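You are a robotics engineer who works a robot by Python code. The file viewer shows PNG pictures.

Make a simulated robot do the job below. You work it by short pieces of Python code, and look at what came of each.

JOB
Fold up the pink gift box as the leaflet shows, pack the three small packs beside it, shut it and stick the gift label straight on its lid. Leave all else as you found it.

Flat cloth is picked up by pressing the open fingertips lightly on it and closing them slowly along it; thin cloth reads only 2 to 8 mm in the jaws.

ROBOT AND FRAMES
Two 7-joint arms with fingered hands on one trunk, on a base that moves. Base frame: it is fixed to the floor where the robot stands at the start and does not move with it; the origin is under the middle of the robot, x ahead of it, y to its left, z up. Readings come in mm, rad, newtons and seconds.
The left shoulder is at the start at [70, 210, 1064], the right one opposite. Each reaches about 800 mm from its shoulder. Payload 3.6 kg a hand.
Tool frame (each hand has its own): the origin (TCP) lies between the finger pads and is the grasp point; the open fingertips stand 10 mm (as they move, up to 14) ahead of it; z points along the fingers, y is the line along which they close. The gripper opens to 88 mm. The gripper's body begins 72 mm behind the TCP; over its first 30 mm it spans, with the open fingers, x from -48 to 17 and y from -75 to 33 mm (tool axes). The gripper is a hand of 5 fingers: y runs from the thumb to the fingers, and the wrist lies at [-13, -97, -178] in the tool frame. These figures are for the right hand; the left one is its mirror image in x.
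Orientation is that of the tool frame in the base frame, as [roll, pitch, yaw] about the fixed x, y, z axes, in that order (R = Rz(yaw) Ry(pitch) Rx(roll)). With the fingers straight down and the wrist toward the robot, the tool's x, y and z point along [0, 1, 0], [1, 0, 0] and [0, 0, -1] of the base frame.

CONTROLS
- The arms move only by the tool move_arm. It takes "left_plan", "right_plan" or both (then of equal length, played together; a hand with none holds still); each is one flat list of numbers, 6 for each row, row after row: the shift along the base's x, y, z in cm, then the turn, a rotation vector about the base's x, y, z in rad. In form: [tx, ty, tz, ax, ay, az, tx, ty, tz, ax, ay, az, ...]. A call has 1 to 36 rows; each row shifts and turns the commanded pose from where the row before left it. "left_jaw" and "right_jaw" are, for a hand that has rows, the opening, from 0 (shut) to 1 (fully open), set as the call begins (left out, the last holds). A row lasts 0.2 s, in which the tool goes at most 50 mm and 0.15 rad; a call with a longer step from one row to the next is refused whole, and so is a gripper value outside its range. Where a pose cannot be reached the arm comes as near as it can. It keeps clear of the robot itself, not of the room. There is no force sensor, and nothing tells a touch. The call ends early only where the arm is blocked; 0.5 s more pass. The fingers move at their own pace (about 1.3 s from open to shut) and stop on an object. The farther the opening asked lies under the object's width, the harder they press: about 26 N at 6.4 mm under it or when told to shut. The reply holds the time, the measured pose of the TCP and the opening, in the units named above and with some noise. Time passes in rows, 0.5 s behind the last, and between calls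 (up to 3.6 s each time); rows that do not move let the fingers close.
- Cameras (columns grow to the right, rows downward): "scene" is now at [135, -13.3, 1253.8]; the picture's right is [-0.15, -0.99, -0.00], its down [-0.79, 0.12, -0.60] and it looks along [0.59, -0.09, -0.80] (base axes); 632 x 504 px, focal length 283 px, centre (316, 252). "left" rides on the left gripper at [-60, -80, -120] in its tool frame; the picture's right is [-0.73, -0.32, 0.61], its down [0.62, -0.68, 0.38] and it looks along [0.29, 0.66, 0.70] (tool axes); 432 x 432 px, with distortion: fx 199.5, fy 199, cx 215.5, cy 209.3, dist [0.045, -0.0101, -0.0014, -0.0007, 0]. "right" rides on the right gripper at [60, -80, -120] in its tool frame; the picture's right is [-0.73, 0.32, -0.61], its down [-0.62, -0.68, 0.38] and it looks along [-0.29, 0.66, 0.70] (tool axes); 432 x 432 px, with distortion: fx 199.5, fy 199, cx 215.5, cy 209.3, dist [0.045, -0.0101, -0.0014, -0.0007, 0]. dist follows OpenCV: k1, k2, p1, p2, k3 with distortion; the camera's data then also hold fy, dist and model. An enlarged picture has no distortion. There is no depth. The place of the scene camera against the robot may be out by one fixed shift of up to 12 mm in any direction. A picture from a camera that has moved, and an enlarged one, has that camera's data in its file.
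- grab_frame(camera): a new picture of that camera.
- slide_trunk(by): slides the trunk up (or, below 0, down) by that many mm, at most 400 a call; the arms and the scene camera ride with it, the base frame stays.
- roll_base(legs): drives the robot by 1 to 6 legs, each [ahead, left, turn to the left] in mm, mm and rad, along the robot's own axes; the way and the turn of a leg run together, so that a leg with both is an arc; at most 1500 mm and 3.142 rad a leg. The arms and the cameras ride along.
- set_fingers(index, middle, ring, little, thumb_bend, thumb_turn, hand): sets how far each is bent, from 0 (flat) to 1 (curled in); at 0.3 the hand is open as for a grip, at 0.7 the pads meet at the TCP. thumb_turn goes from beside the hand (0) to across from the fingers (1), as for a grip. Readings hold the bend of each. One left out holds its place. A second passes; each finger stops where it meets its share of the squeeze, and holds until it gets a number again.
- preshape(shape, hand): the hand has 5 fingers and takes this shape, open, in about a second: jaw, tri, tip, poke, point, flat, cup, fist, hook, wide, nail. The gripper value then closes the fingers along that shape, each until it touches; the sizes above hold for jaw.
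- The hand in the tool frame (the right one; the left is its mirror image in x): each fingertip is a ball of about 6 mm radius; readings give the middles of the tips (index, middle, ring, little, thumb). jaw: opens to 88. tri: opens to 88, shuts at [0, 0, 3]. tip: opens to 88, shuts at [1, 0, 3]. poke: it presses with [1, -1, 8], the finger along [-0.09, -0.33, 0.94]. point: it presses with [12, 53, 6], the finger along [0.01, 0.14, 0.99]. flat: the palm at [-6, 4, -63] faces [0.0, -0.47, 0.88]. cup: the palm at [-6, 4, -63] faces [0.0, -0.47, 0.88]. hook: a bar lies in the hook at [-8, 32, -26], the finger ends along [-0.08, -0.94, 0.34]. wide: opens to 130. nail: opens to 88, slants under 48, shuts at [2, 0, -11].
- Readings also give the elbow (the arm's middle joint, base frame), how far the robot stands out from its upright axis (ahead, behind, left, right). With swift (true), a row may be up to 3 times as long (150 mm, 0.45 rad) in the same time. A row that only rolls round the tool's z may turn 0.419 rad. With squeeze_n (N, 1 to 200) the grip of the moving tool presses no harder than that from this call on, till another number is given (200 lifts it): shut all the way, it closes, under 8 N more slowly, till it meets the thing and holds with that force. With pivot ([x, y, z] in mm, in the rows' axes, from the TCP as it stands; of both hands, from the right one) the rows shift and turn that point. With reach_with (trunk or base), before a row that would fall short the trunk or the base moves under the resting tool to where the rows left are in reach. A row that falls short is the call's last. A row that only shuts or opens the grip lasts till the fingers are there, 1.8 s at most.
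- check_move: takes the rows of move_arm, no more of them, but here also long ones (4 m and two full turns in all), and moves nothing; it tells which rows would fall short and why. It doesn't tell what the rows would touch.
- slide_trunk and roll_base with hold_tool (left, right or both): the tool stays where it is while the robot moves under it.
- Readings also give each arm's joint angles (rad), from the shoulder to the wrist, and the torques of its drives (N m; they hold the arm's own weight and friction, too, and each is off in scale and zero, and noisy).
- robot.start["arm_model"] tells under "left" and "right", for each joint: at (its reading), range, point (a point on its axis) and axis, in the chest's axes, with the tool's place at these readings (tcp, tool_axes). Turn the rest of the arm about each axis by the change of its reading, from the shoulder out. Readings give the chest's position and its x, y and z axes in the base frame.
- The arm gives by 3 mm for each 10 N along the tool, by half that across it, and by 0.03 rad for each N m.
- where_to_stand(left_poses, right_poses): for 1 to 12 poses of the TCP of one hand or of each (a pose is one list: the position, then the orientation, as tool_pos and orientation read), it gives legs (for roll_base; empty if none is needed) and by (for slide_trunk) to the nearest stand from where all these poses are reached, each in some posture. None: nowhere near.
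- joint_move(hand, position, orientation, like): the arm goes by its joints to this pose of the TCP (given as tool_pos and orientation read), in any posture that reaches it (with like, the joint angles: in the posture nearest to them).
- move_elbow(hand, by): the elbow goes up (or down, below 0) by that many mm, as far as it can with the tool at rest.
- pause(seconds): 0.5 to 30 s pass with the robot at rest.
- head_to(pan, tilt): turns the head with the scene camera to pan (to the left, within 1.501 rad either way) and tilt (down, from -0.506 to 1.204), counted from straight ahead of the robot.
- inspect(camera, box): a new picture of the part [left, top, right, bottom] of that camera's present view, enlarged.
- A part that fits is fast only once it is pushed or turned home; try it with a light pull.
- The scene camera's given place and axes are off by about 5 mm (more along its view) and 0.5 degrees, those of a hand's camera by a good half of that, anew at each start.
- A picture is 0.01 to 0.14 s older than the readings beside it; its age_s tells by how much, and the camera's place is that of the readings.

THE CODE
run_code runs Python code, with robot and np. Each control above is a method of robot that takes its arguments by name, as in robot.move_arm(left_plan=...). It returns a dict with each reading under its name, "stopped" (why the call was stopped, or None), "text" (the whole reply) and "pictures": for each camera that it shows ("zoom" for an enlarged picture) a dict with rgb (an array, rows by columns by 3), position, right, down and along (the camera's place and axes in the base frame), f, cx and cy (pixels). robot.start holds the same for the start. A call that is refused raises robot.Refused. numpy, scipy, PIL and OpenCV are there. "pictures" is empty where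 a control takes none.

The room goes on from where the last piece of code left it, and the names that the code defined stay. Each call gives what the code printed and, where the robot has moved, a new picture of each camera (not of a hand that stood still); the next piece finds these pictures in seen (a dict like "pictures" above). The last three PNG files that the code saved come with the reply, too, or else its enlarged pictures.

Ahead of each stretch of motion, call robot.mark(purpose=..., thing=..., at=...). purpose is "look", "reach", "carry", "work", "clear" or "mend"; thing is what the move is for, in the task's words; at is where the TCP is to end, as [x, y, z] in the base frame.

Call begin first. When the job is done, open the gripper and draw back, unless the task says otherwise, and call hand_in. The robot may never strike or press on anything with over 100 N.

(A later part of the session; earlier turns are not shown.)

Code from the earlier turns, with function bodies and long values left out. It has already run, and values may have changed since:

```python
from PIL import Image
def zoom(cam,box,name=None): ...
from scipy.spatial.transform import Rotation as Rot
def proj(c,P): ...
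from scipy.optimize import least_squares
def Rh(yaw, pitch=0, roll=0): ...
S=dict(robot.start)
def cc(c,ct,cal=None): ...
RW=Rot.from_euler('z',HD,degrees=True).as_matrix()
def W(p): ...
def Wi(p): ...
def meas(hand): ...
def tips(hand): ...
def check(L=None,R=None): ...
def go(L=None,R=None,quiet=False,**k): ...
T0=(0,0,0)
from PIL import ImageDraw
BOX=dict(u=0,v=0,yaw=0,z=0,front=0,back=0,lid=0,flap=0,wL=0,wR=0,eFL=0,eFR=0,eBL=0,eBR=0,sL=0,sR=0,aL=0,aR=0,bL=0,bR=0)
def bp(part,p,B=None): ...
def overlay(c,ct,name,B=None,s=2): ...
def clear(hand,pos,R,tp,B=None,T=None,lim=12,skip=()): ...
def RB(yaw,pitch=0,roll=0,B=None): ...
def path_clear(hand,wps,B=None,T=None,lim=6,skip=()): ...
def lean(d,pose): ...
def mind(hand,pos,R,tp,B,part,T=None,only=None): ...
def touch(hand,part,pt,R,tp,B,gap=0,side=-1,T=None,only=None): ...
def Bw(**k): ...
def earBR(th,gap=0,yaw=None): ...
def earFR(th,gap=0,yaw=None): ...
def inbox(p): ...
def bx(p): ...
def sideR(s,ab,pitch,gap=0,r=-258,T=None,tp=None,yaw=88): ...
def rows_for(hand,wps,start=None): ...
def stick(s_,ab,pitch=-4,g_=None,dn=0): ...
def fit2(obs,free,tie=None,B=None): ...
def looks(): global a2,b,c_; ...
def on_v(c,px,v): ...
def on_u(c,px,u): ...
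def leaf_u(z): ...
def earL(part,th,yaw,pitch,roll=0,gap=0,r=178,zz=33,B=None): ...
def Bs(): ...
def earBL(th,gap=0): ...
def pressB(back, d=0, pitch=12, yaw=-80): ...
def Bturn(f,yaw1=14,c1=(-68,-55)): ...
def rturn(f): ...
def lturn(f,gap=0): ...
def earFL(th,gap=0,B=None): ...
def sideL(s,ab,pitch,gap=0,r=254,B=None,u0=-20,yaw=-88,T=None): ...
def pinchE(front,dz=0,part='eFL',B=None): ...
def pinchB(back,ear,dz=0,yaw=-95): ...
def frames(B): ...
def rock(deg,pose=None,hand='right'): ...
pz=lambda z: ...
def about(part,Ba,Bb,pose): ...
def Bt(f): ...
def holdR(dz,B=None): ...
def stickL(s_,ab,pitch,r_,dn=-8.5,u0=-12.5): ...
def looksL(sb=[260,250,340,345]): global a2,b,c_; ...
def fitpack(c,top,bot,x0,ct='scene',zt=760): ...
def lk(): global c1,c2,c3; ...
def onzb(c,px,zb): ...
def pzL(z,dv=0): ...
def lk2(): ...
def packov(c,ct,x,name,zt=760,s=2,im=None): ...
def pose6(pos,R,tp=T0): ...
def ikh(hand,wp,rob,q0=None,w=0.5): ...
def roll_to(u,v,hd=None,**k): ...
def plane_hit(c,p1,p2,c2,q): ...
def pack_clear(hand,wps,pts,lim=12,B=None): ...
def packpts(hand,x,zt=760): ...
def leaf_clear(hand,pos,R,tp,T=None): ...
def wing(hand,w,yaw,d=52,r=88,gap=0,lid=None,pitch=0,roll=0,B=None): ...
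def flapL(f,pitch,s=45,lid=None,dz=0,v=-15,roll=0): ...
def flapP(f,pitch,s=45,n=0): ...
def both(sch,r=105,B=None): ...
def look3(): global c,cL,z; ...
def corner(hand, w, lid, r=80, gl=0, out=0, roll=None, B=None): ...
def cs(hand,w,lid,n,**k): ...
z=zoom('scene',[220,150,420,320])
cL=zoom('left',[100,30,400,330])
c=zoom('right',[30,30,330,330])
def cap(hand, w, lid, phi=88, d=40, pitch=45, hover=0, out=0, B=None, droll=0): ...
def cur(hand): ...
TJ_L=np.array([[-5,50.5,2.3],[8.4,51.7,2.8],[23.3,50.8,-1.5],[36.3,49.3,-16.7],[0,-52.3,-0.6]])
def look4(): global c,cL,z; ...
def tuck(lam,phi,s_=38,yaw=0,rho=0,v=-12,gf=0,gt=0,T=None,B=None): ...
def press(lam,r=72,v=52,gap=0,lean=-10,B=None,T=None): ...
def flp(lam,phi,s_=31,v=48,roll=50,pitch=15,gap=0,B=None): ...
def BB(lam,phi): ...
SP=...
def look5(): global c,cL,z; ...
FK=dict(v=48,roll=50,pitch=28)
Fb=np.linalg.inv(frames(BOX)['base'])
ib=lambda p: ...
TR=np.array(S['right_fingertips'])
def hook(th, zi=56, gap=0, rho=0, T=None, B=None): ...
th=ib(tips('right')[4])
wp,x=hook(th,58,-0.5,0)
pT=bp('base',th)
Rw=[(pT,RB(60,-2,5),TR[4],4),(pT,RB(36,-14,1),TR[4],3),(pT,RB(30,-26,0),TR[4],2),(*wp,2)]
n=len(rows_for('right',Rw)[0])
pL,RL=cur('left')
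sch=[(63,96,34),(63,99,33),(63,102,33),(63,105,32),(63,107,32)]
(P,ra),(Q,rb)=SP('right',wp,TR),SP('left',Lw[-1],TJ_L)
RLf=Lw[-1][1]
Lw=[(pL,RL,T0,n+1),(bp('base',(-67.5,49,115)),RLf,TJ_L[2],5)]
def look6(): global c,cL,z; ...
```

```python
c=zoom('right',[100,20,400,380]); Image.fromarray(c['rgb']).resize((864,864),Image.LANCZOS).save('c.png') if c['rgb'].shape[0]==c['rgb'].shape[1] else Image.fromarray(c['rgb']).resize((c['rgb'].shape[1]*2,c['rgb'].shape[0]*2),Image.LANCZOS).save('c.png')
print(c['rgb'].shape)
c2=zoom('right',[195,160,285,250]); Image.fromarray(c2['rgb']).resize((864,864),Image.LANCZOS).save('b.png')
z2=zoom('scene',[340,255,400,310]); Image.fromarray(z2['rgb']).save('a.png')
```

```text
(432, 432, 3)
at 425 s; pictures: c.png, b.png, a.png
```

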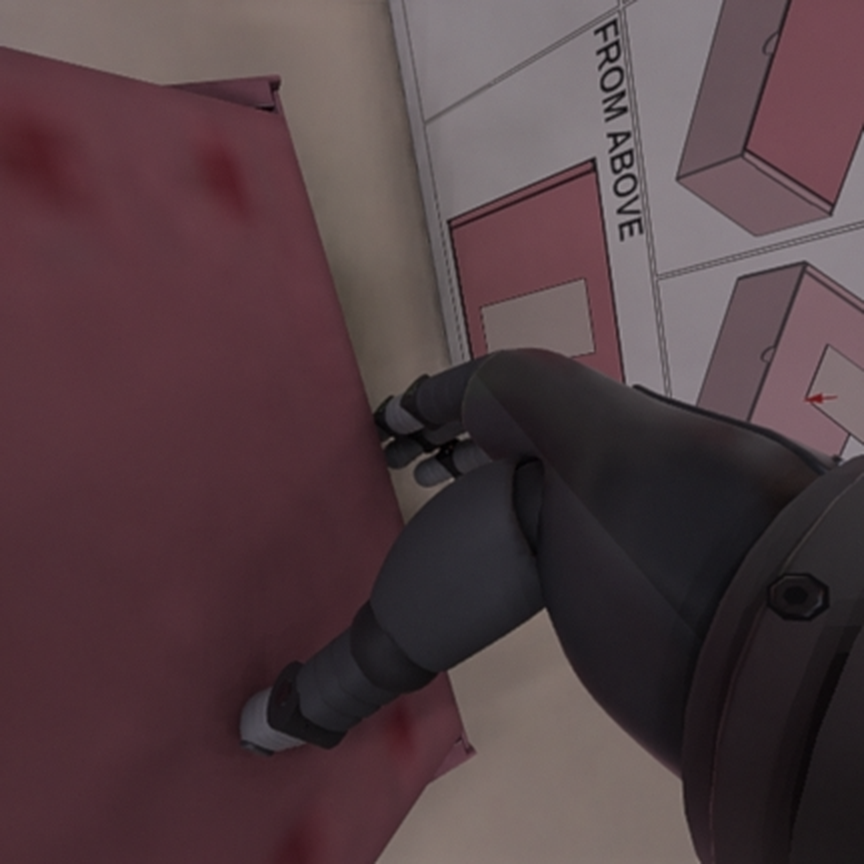

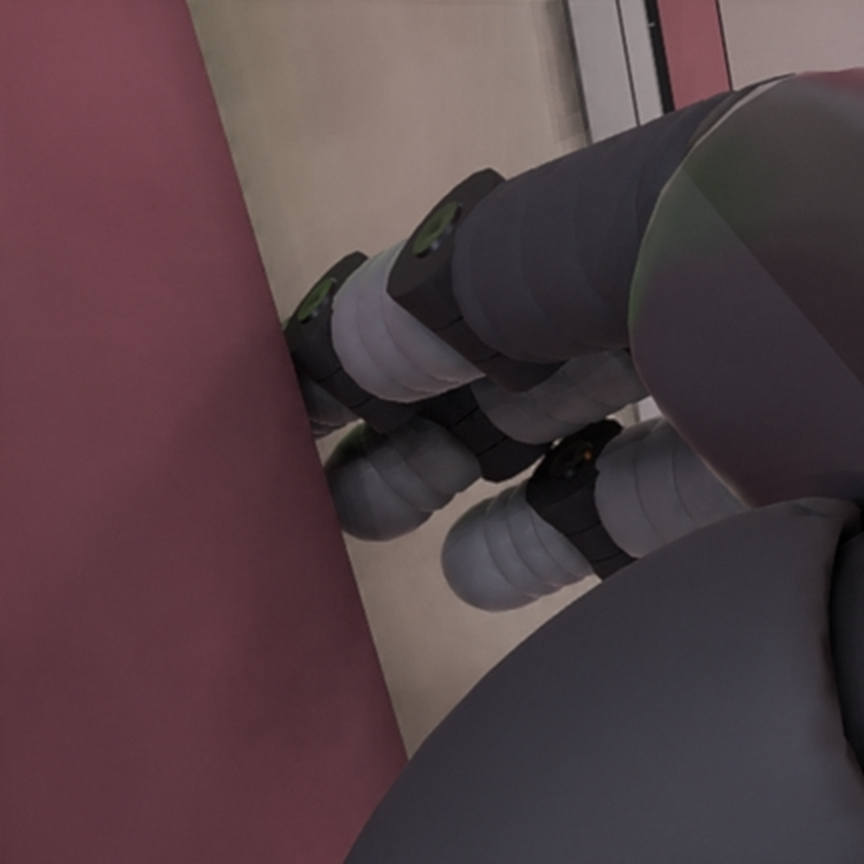

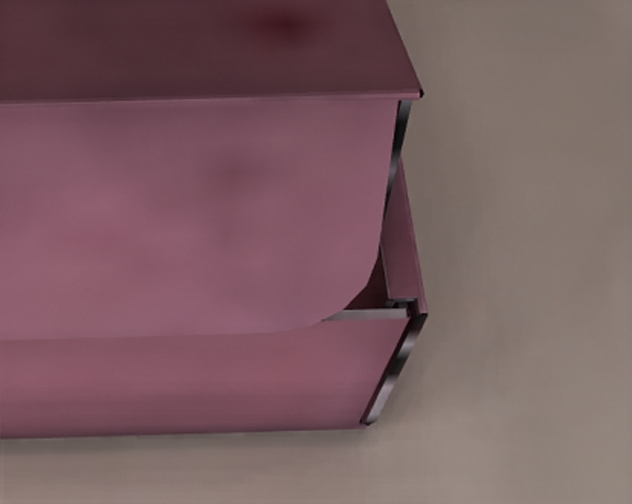

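```python
obs=[(z,'scene','front',(-152,-120.5,-1.2),(1036,664)),(z,'scene','base',(-83.5,-120.5,-2.5),(1000,750)),
(z,'scene','lid',(309,114.5,-2.5),(286,523)),(z,'scene','lid',(309,-114.5,-2.5),(1046,507)),(z,'scene','back',(153,122,-2.5),(306,282)),(z,'scene','back',(153,-122,-2.5),(982,265)),(z,'scene','flap',(374,-90,-2.5),(955,679)),
(cL,'left','front',(-152,120.5,-1.2),(318,422)),(cL,'left','front',(-152,-120.5,-1.2),(275,104)),(cL,'left','flap',(374,-90,-1),(254,112)),(cL,'left','base',(-83,126,-2.5),(698,418)),
(c,'right','back',(153,123,-2.5),(279,77)),(c,'right','back',(153,-123,-2.5),(474,751))]
B=fit2(obs,['u','v','yaw','lid','flap']); B2=fit2(obs,['u','v','yaw','lid','flap','back','front'])
B3=fit2(obs[7:],['u','v','yaw','flap'],B=B); 
for Bx in (B,B2,B3):
  for hand in ('left','right'):
    p,R_=meas(hand); print(clear(hand,Wi(p),R_,T0,B=Bx,lim=8))
  Fb=np.linalg.inv(frames(Bx)['base']); print('flap tip in box',(Fb@np.r_[bp('flap',(374,0,-2.5),Bx),1]).round(1),[(Fb@np.r_[t,1])[:3].round(1) for t in (tips('right')[0],tips('left')[2])])
```

```text
{'u': 53.0, 'v': 265.2, 'yaw': 2.3, 'lid': 65.2, 'flap': 89.5} res mm [ 0.5  3.7 -0.6  5.3 -1.2  1.1  1.5 -1.2  1.7 -1.9 -3.4 -2.6 -0.9  2.1  0.  -1.4 -1.7  3.9 -0.6  1.7  1.2 -1.1  1.1  2.7  1.8 -1.5]
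{'u': 56.3, 'v': 265.1, 'yaw': 2.3, 'lid': 60.8, 'flap': 91.2, 'back': 92.9, 'front': 88.2} res mm [ 0.6  3.3 -0.8  2.  -1.2  1.6  2.1 -0.8  1.8 -0.5 -3.  -1.3 -0.6  1.8  0.1 -1.3 -1.6  4.3 -1.1  1.8 -0.1  1.8 -0.9  3.   0.3 -0.3]
{'u': 51.5, 'v': 266.1, 'yaw': 1.8, 'flap': 89.8} res mm [ 0.2 -0.7 -1.7  1.9 -0.5  0.3  2.9 -0.2  0.2  2.3 -0.7 -0.4]
{'flap:f1': -2.1, 'flap:f2': -3.0, 'flap:f0': 1.0, 'flap:f3': 6.8, 'sL:thumb': 5.3}
{'back:f1': -0.6, 'back:f0': -6.3, 'lid:f0': 0.9, 'lid:thumb': -2.8}
flap tip in box [-89.2   0.   82.7   1. ] [array([84.5,  9.2, 56.2]), array([-77.3,  46.7, 114.3])]
{'flap:f1': -2.6, 'flap:f2': -3.8, 'flap:f0': 0.7, 'flap:f3': 5.6, 'sL:thumb': 5.5}
{'back:f1': -0.1, 'back:f0': -5.7, 'lid:f0': 2.4, 'lid:thumb': -2.7}
flap tip in box [-92.4   0.   83.1   1. ] [array([81.3,  9.3, 56.2]), array([-80.6,  47. , 114.3])]
{'flap:f1': -2.9, 'flap:f2': -3.9, 'flap:f0': 0.3, 'flap:f3': 5.9, 'eFL:thumb': 7.9, 'sL:thumb': 3.9, 'aL:thumb': 7.8}
{'back:f1': 1.0, 'back:f0': -4.8, 'lid:f0': 2.2, 'lid:thumb': -2.0}
flap tip in box [-88.9   0.   82.5   1. ] [array([86. ,  8.8, 56.2]), array([-76.2,  45.2, 114.3])]
at 425 s; pictures: none, as the robot has not moved
```

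```python
def marktips(c,ct,hand,name,B=None):
    overlay(c,ct,name,B); im=Image.open(name); d=ImageDraw.Draw(im); c_=cc(c,ct)
    for t in tips(hand):
        P=W(t); x,y=(proj(c_,P)[0]+0.5)*2; r=2*c_['f']*6.2/((P-c_['position'])@c_['along'])
        d.ellipse([x-r,y-r,x+r,y+r],outline=(255,255,0))
    im.save(name)
BOX.update(B3)
marktips(c2,'right','right','b.png')
cz=zoom('left',[170,160,270,260]); marktips(cz,'left','left','a.png')
print(Wi(cc(c2,'right')['position']),Wi(cc(cz,'left')['position']))
```

```text
[ 69.6 295.4 993.6] [-125.5  471.1  843.5]
at 425 s; pictures: b.png, a.png
```

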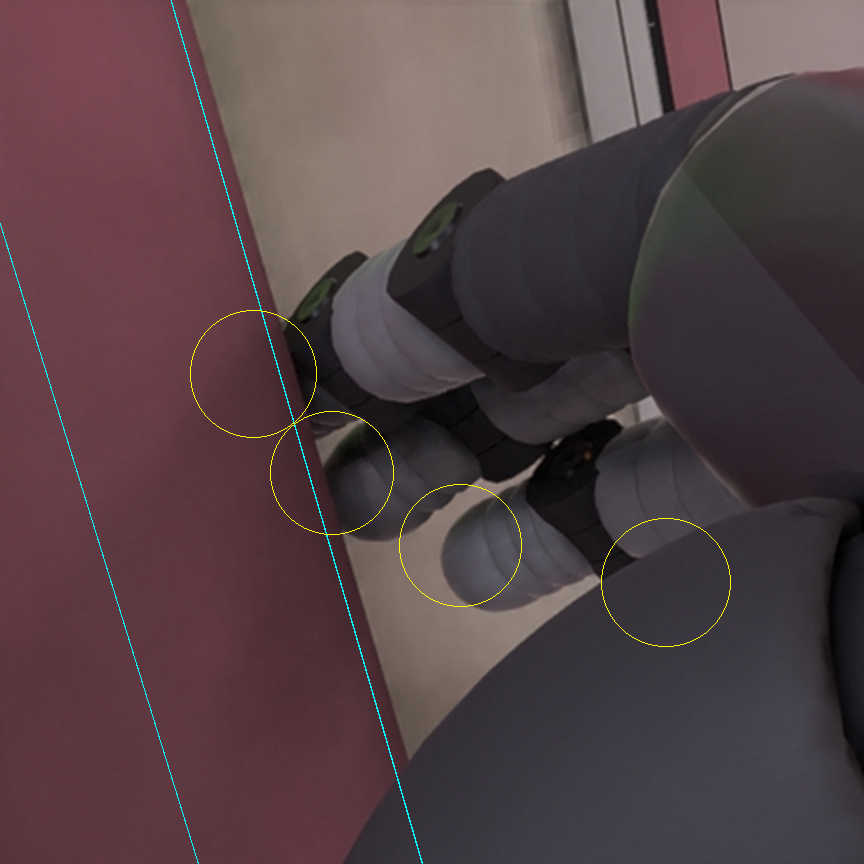

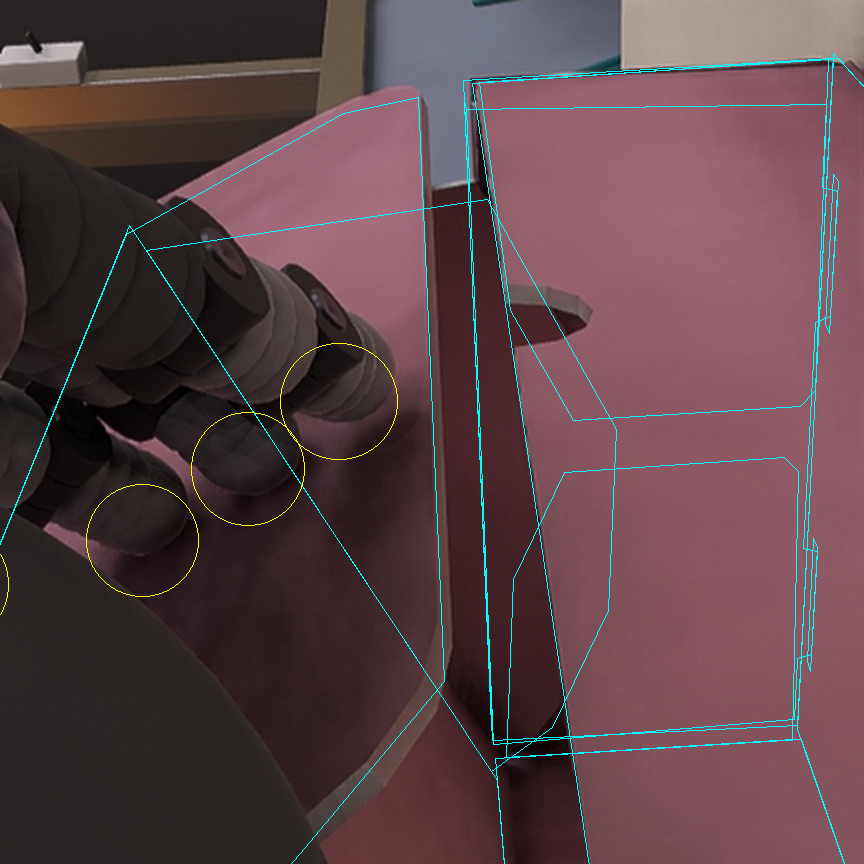

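```python
pL,RL=cur('left'); eu=frames(BOX)['base'][:3,0]
Lw=[(pL+eu*10+[0,-1,0.5],RL,T0,5)]
robot.mark(purpose='work',thing='lid flap: push it in behind the front wall',at=[float(x) for x in W(Lw[-1][0])])
go(Lw,None)
BOX.update(flap=104)
z=zoom('scene',[230,190,410,340]); overlay(z,'scene','a.png')
cL=zoom('left',[132,132,432,432]); overlay(cL,'left','b.png')
cz=zoom('left',[170,160,270,260]); marktips(cz,'left','left','c.png')
```

```text
left tcp [-14.  353.7 845. ] err [-1.2 -0.4  0.5] rot [-0.3 -0.3 -0.6] w 90.8 elbow [-294.   724.5 1009.7]
   tips [[-32.0, 307.6, 855.5], [-23.0, 308.9, 866.7], [-17.8, 307.0, 879.2], [-18.2, 318.1, 897.4], [3.3, 401.0, 828.2]]
   q [0.103, 0.927, -0.852, 2.033, 1.995, -0.284, -2.328] tq [7.42, 5.86, 3.41, 3.29, 0.29, 1.05, 0.15] bend [0.29, 0.3, 0.28, 0.29, 0.36, 0.97]
at 427 s; pictures: scene, left, a.png, b.png, c.png
```

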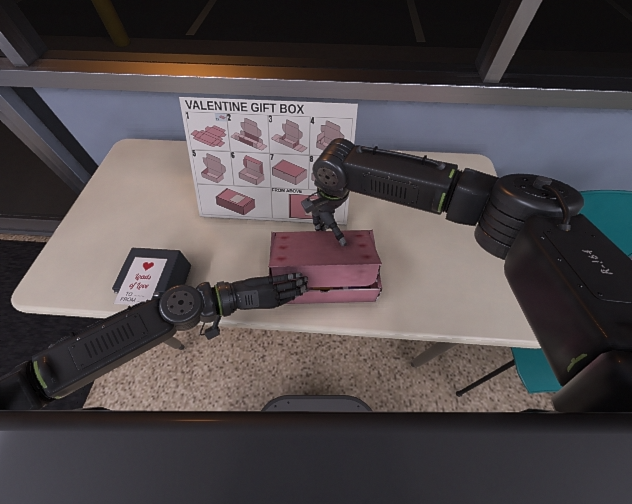

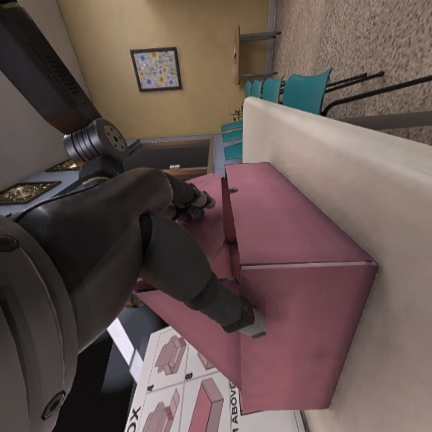

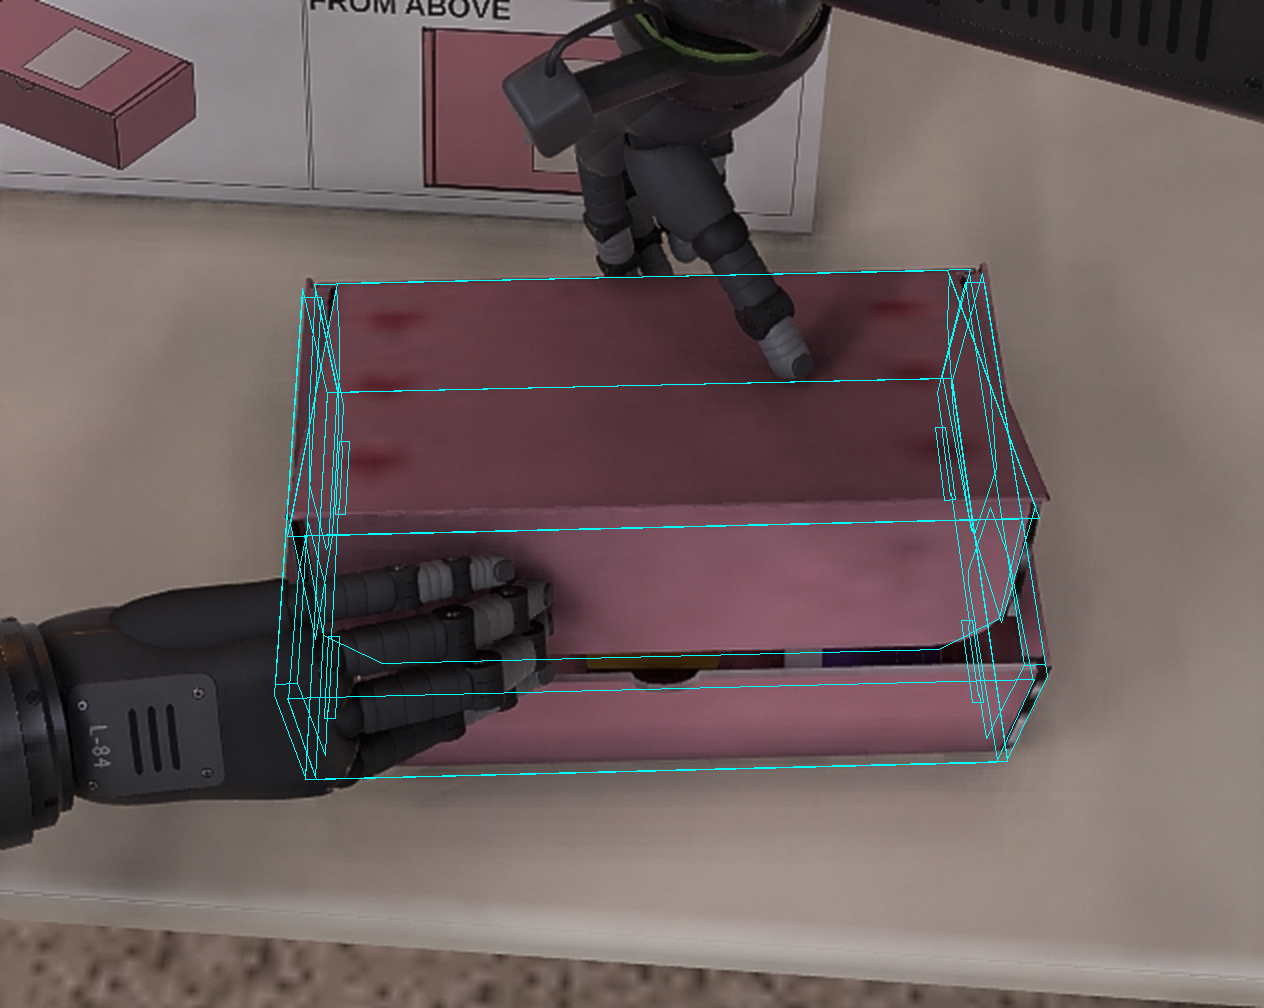

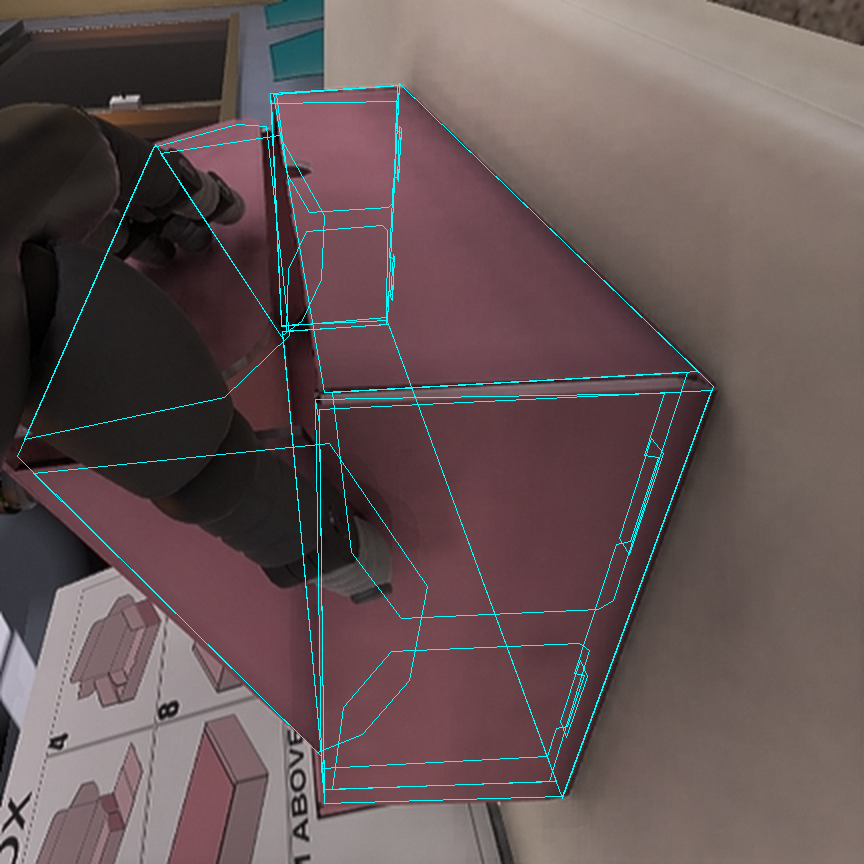

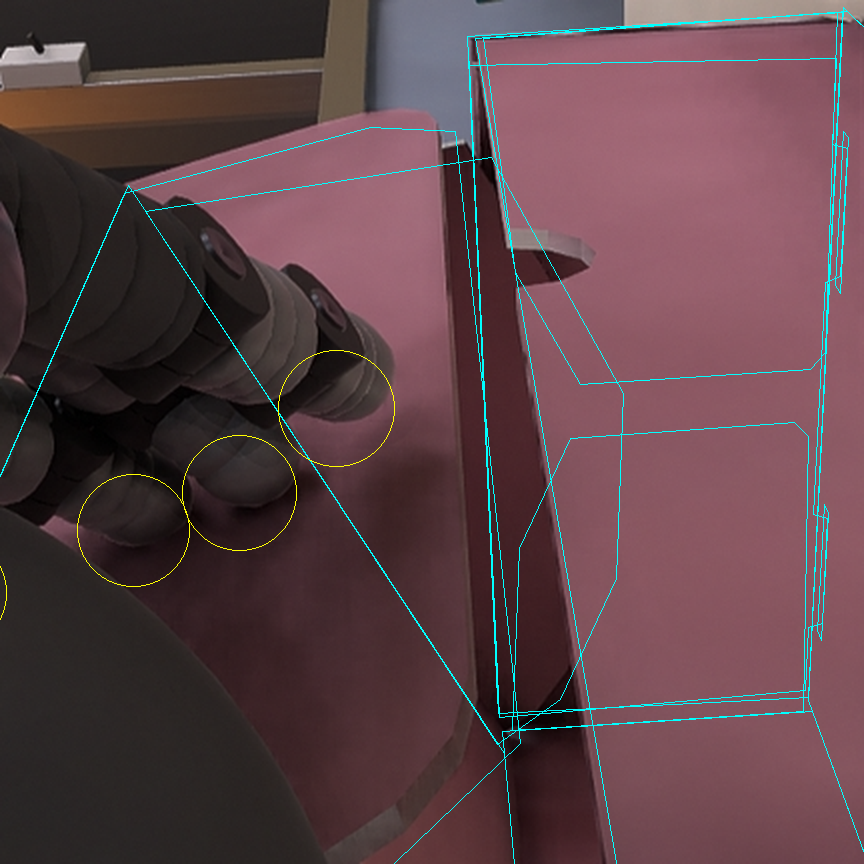

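```python
obs=[(z,'scene','front',(-152,-120.5,-1.2),(1036,664)),(z,'scene','base',(-83.5,-120.5,-2.5),(1000,750)),
(z,'scene','lid',(309,114.5,-2.5),(288,515)),(z,'scene','lid',(309,-114.5,-2.5),(1048,497)),(z,'scene','back',(153,122,-2.5),(308,279)),(z,'scene','back',(153,-122,-2.5),(984,264)),(z,'scene','flap',(374,-90,-2.5),(950,645)),
(cL,'left','front',(-152,120.5,-1.2),(321,397)),(cL,'left','front',(-152,-120.5,-1.2),(275,94)),(cz,'left','flap',(374,-90,-2.5),(436,118)),(cz,'left','flap',(374,90,-2.5),(470,715)),(cL,'left','base',(-83,126,-2.5),(713,389))]
B=fit2(obs,['u','v','yaw','lid','flap']); B3=fit2(obs[7:],['u','v','yaw','flap','lid'],B=B); B4=fit2(obs[:7],['u','v','yaw','flap','lid'],B=B)
for Bx in (B,B3,B4):
  Fb=np.linalg.inv(frames(Bx)['base']); print('flap tip in box',(Fb@np.r_[bp('flap',(374,0,-2.5),Bx),1]).round(1),[(Fb@np.r_[t,1])[:3].round(1) for t in (tips('right')[0],tips('right')[4],tips('left')[0],tips('left')[1],tips('left')[2])])
```

```text
{'u': 55.1, 'v': 264.3, 'yaw': 2.1, 'lid': 64.5, 'flap': 101.5} res mm [ 1.2  2.3  0.1  3.8 -0.8 -0.3  1.9 -1.1  2.6 -2.8 -2.8 -3.4 -0.7  1.1  0.4 -1.2 -0.9  2.4  0.   0.7  0.8 -0.3  2.3 -0.6]
{'u': 55.4, 'v': 261.6, 'yaw': 1.2, 'flap': 101.9, 'lid': 64.3} res mm [ 0.2 -0.6 -1.1  0.3 -0.4 -0.4  0.4  0.5  0.   0.2]
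{'u': 54.9, 'v': 264.6, 'yaw': 2.4, 'flap': 102.6, 'lid': 64.8} res mm [ 1.3  1.8  0.2  3.3 -0.7  1.   1.8 -0.9  1.9 -2.2 -3.6 -3.9 -0.9  0.2]
flap tip in box [-76.5  -0.   79.5   1. ] [array([82.1,  9.6, 57.1]), array([ 10.8, -41. , 112.6]), array([-85.4,  46.4,  92.5]), array([-76.4,  47.3, 103.7]), array([-71.3,  45.2, 116.2])]
flap tip in box [-76.1  -0.   79.9   1. ] [array([81.6, 13.6, 57.1]), array([ 11.1, -38. , 112.6]), array([-86.4,  47.8,  92.5]), array([-77.3,  48.9, 103.7]), array([-72.3,  46.9, 116.2])]
flap tip in box [-75.4  -0.   78.4   1. ] [array([82.2,  8.9, 57.1]), array([ 10.6, -41.3, 112.6]), array([-85.1,  46.6,  92.5]), array([-76. ,  47.4, 103.7]), array([-71. ,  45.4, 116.2])]
at 427 s; pictures: none, as the robot has not moved
```

```python
BOX.update(B)
ev=frames(BOX)['base'][:3,1]; eu=frames(BOX)['base'][:3,0]
def rotv(p,R_,piv,deg):
    Q=Rot.from_rotvec(-ev*np.radians(deg)).as_matrix()
    return piv+Q@(p-piv),RW@Q@RW.T@R_
pR,RR=cur('right'); pL,RL=cur('left')
p1,R1=rotv(pR,RR,tips('right')[0],6.3)
print('thumb moves',(Wi(W(p1)+R1@TR[4])-Wi(W(pR)+RR@TR[4])).round(1))
Rw=[(p1,R1,T0,5)]; Lw=[(pL-eu*2.3+[0,0,-16],RL,T0,5)]
check(Lw,Rw)
robot.mark(purpose='work',thing='lid flap: tuck its tip inside the front wall',at=[float(x) for x in W(Lw[-1][0])])
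go(Lw,Rw)
BOX.update(lid=70.5,flap=102)
z=zoom('scene',[230,190,410,340]); overlay(z,'scene','a.png')
cL=zoom('left',[132,132,432,432]); overlay(cL,'left','b.png')
```

```text
thumb moves [-5.8 -0.2 -8. ]
5 rows: every row is in reach
left fingertips at the last pose, as now bent (base frame): [[496.0, -146.0, 838.0], [505.0, -144.0, 850.0], [510.0, -144.0, 861.0], [506.0, -134.0, 880.0], [510.0, -48.0, 812.0]]
right fingertips at the last pose, as now bent (base frame): [[667.0, -141.0, 820.0], [677.0, -150.0, 819.0], [688.0, -159.0, 823.0], [701.0, -163.0, 839.0], [605.0, -208.0, 868.0]]
left tcp [-17.2 354.  827.7] err [-2.1 -0.  -0.8] rot [-0.4 -0.4 -0.8] w 90.8 elbow [-301.5  716.4  998.4]
   tips [[-35.3, 308.1, 838.2], [-26.5, 308.4, 849.1], [-20.6, 308.4, 862.6], [-21.6, 318.5, 880.1], [0.3, 401.2, 810.9]]
   q [0.047, 0.88, -0.806, 1.984, 2.025, -0.326, -2.412] tq [6.51, 5.56, 3.19, 3.31, 0.35, 1.08, 0.16] bend [0.29, 0.29, 0.28, 0.29, 0.36, 0.97]
right tcp [103.4 250.5 846.5] err [2.1 0.3 0.9] rot [-0.2  0.  -0.3] w 89.5 elbow [ -42.3    0.4 1132.1]
   tips [[136.1, 277.4, 822.1], [146.0, 267.3, 820.5], [155.8, 256.6, 824.9], [167.0, 249.9, 841.3], [63.1, 226.0, 871.0]]
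   q [1.325, 0.326, -1.726, 1.438, 1.211, -1.201, 0.602] tq [11.53, -2.57, 4.73, 2.9, 1.08, -0.16, -0.08] bend [0.3, 0.29, 0.29, 0.28, 0.35, 0.97]
at 428 s; pictures: scene, right, left, a.png, b.png
```

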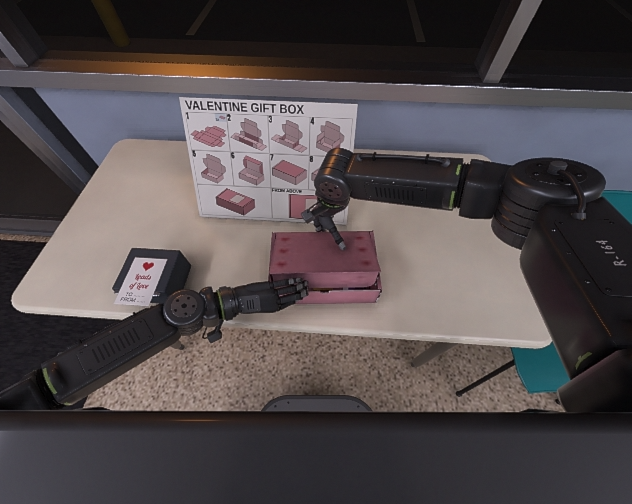

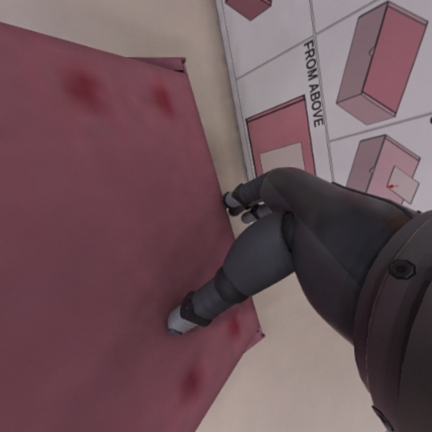

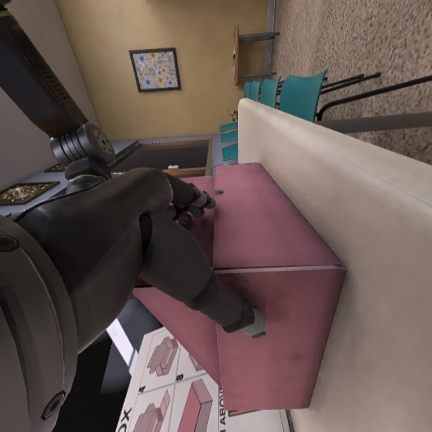

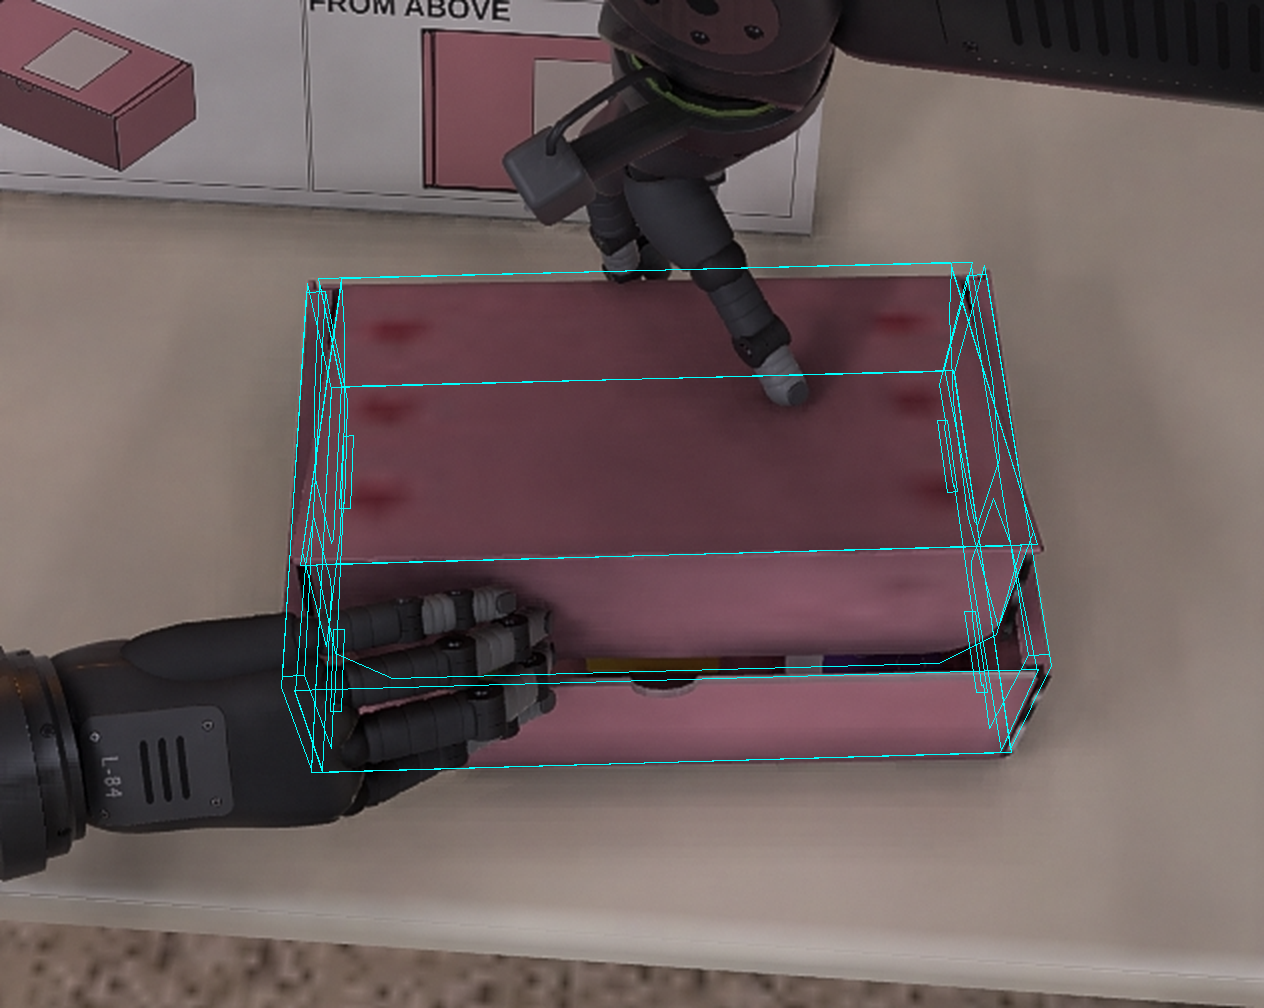

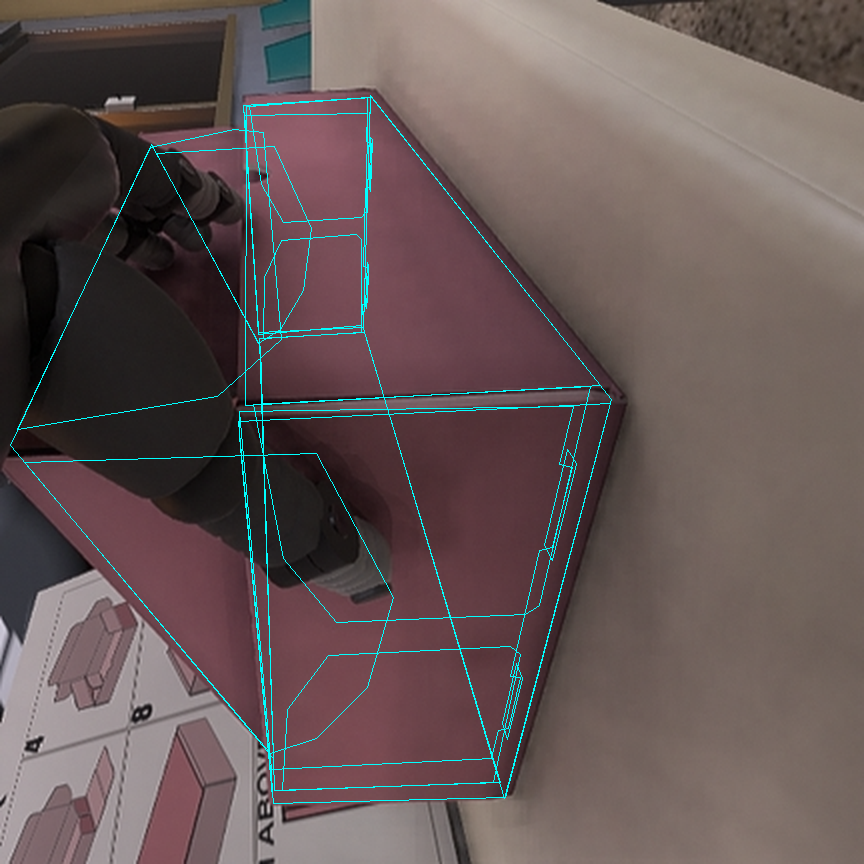

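```python
pR,RR=cur('right'); pL,RL=cur('left'); hg=bp('back',(153,0))
Rw=[]
for a_,dz in ((1.5,0),(4,0),(7,0),(10,-0.5),(13,-1),(16,-1.5),(18.5,-2),(20,-2),(21,-2)):
    p1,R1=rotv(pR,RR,hg,a_); Rw.append((p1+[0,0,dz],R1,T0,1))
print('thumb end',Wi(W(Rw[-1][0])+Rw[-1][1]@TR[4]).round(1),ikh('right',Rw[-1],(-400,284,1210)))
Lw=[(pL-eu*8+ev*2,RL,T0,1),(pL-eu*22+ev*8+[0,0,4],RL,T0,1),(pL-eu*45+ev*60+[0,0,35],RL,T0,5)]
path_clear('left',Lw,BOX,TJ_L,lim=3); check(Lw,Rw)
robot.mark(purpose='work',thing='lid of the gift box: press it shut',at=[float(x) for x in W(Rw[-1][0])])
go(Lw,Rw)
BOX.update(lid=91,flap=88)
z=zoom('scene',[230,190,410,340]); overlay(z,'scene','a.png')
cL=zoom('left',[132,132,432,432]); overlay(cL,'left','b.png')
```

```text
thumb end [ 55.6 224.6 836.9] (array([ 1.4,  0.4, -1.9,  1.7,  0.7, -1.1,  1.1]), np.float64(0.0), np.float64(0.32), 'elbow', array([ -46.,  -14., 1138.]), 'wrist', array([  24.,  244., 1018.]), 'd', 439)
   left 1 {'flap:f2': 1.3}
9 rows: every row is in reach
left fingertips at the last pose, as now bent (base frame): [[438.0, -98.0, 873.0], [446.0, -97.0, 884.0], [453.0, -96.0, 897.0], [449.0, -86.0, 915.0], [452.0, -1.0, 847.0]]
right fingertips at the last pose, as now bent (base frame): [[670.0, -141.0, 818.0], [682.0, -149.0, 820.0], [691.0, -158.0, 828.0], [697.0, -164.0, 846.0], [597.0, -210.0, 836.0]]
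left tcp [-63.2 412.  863.9] err [-1.  -0.4  0.4] rot [-0.2 -0.1 -0.1] w 90.7 elbow [-355.6  756.7 1049.5]
   tips [[-80.7, 365.7, 874.3], [-71.8, 366.2, 885.3], [-64.0, 367.2, 897.4], [-66.9, 376.2, 916.2], [-46.4, 459.4, 847.1]]
   q [-0.304, 1.084, -0.49, 2.178, 2.251, -0.36, -2.597] tq [2.7, 8.01, 1.93, 4.29, 0.4, -0.09, 0.03] bend [0.29, 0.29, 0.29, 0.29, 0.36, 0.97]
right tcp [ 99.4 251.8 830. ] err [-0.5  1.7  0.2] rot [-0.3  0.5 -0.3] w 92.1 elbow [ -51.9  -20.1 1119.1]
   tips [[140.3, 279.5, 819.7], [148.3, 268.9, 820.7], [156.0, 258.2, 828.2], [160.8, 251.2, 847.4], [56.4, 227.0, 838.6]]
   q [1.295, 0.394, -1.833, 1.71, 0.682, -1.159, 1.0] tq [11.51, 0.0, 4.61, 0.9, -0.22, -0.01, -0.12] bend [0.31, 0.29, 0.29, 0.28, 0.36, 0.97]
at 431 s; pictures: scene, right, left, a.png, b.png
```

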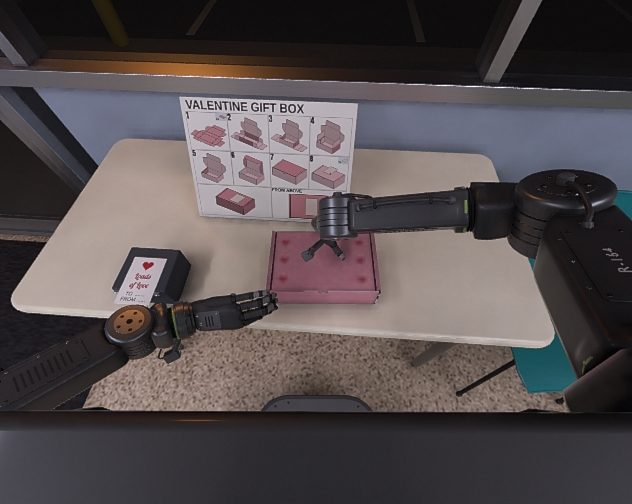

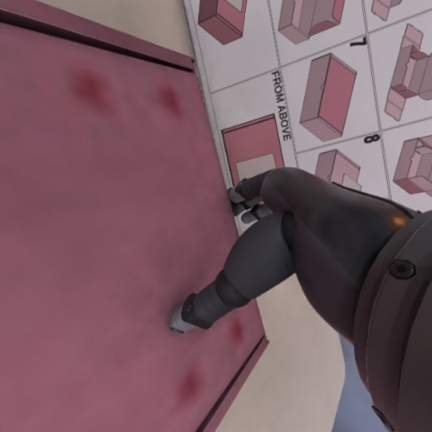

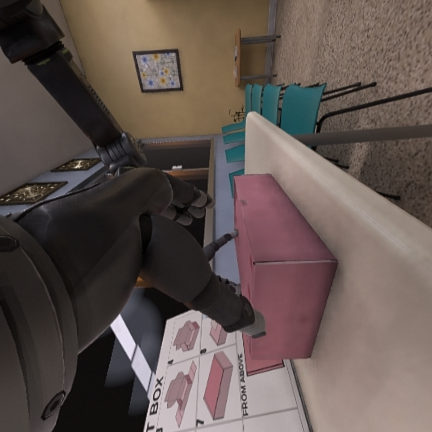

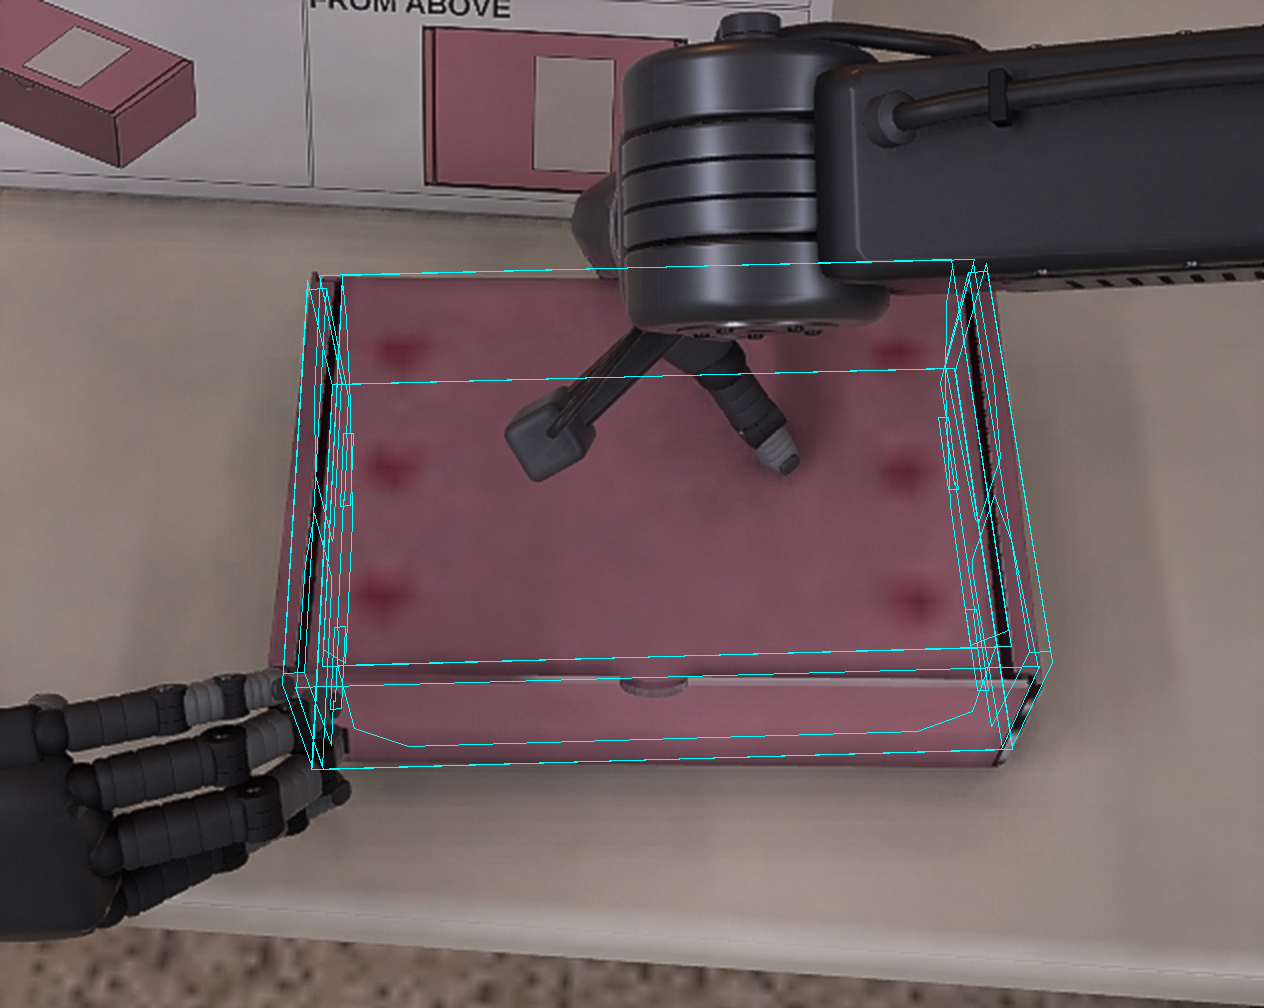

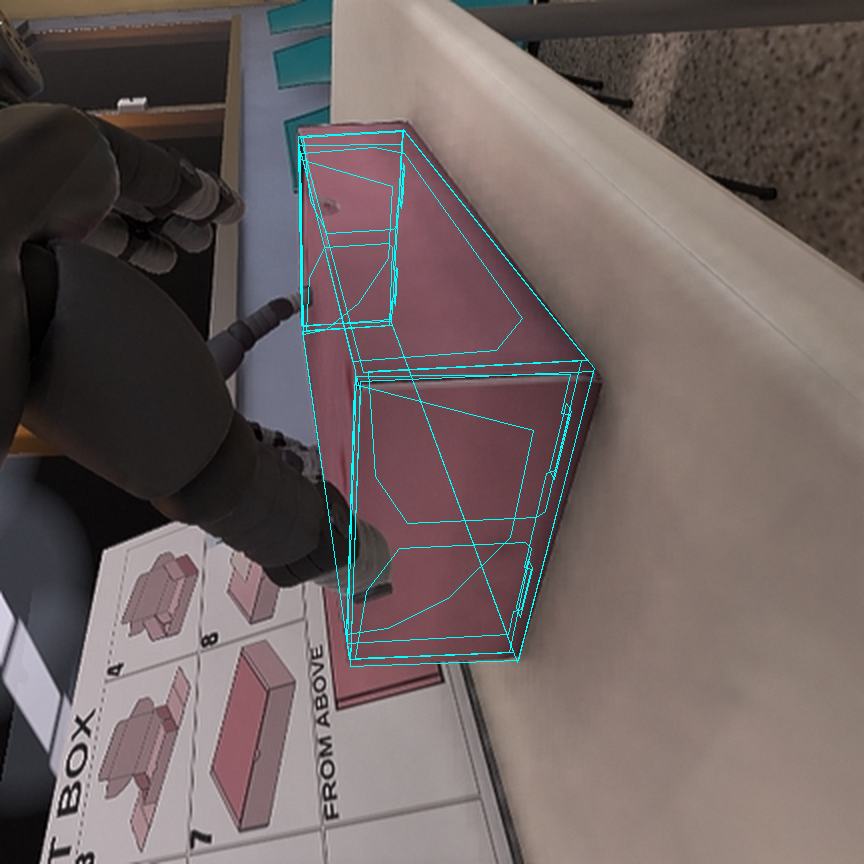

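```python
cz=zoom('left',[215,165,345,295]); Image.fromarray(cz['rgb']).resize((864,864),Image.LANCZOS).save('a.png')
z2=zoom('scene',[335,260,395,310]); Image.fromarray(z2['rgb']).resize((1264,1008),Image.LANCZOS).save('b.png')
```

```text
at 431 s; pictures: a.png, b.png
```

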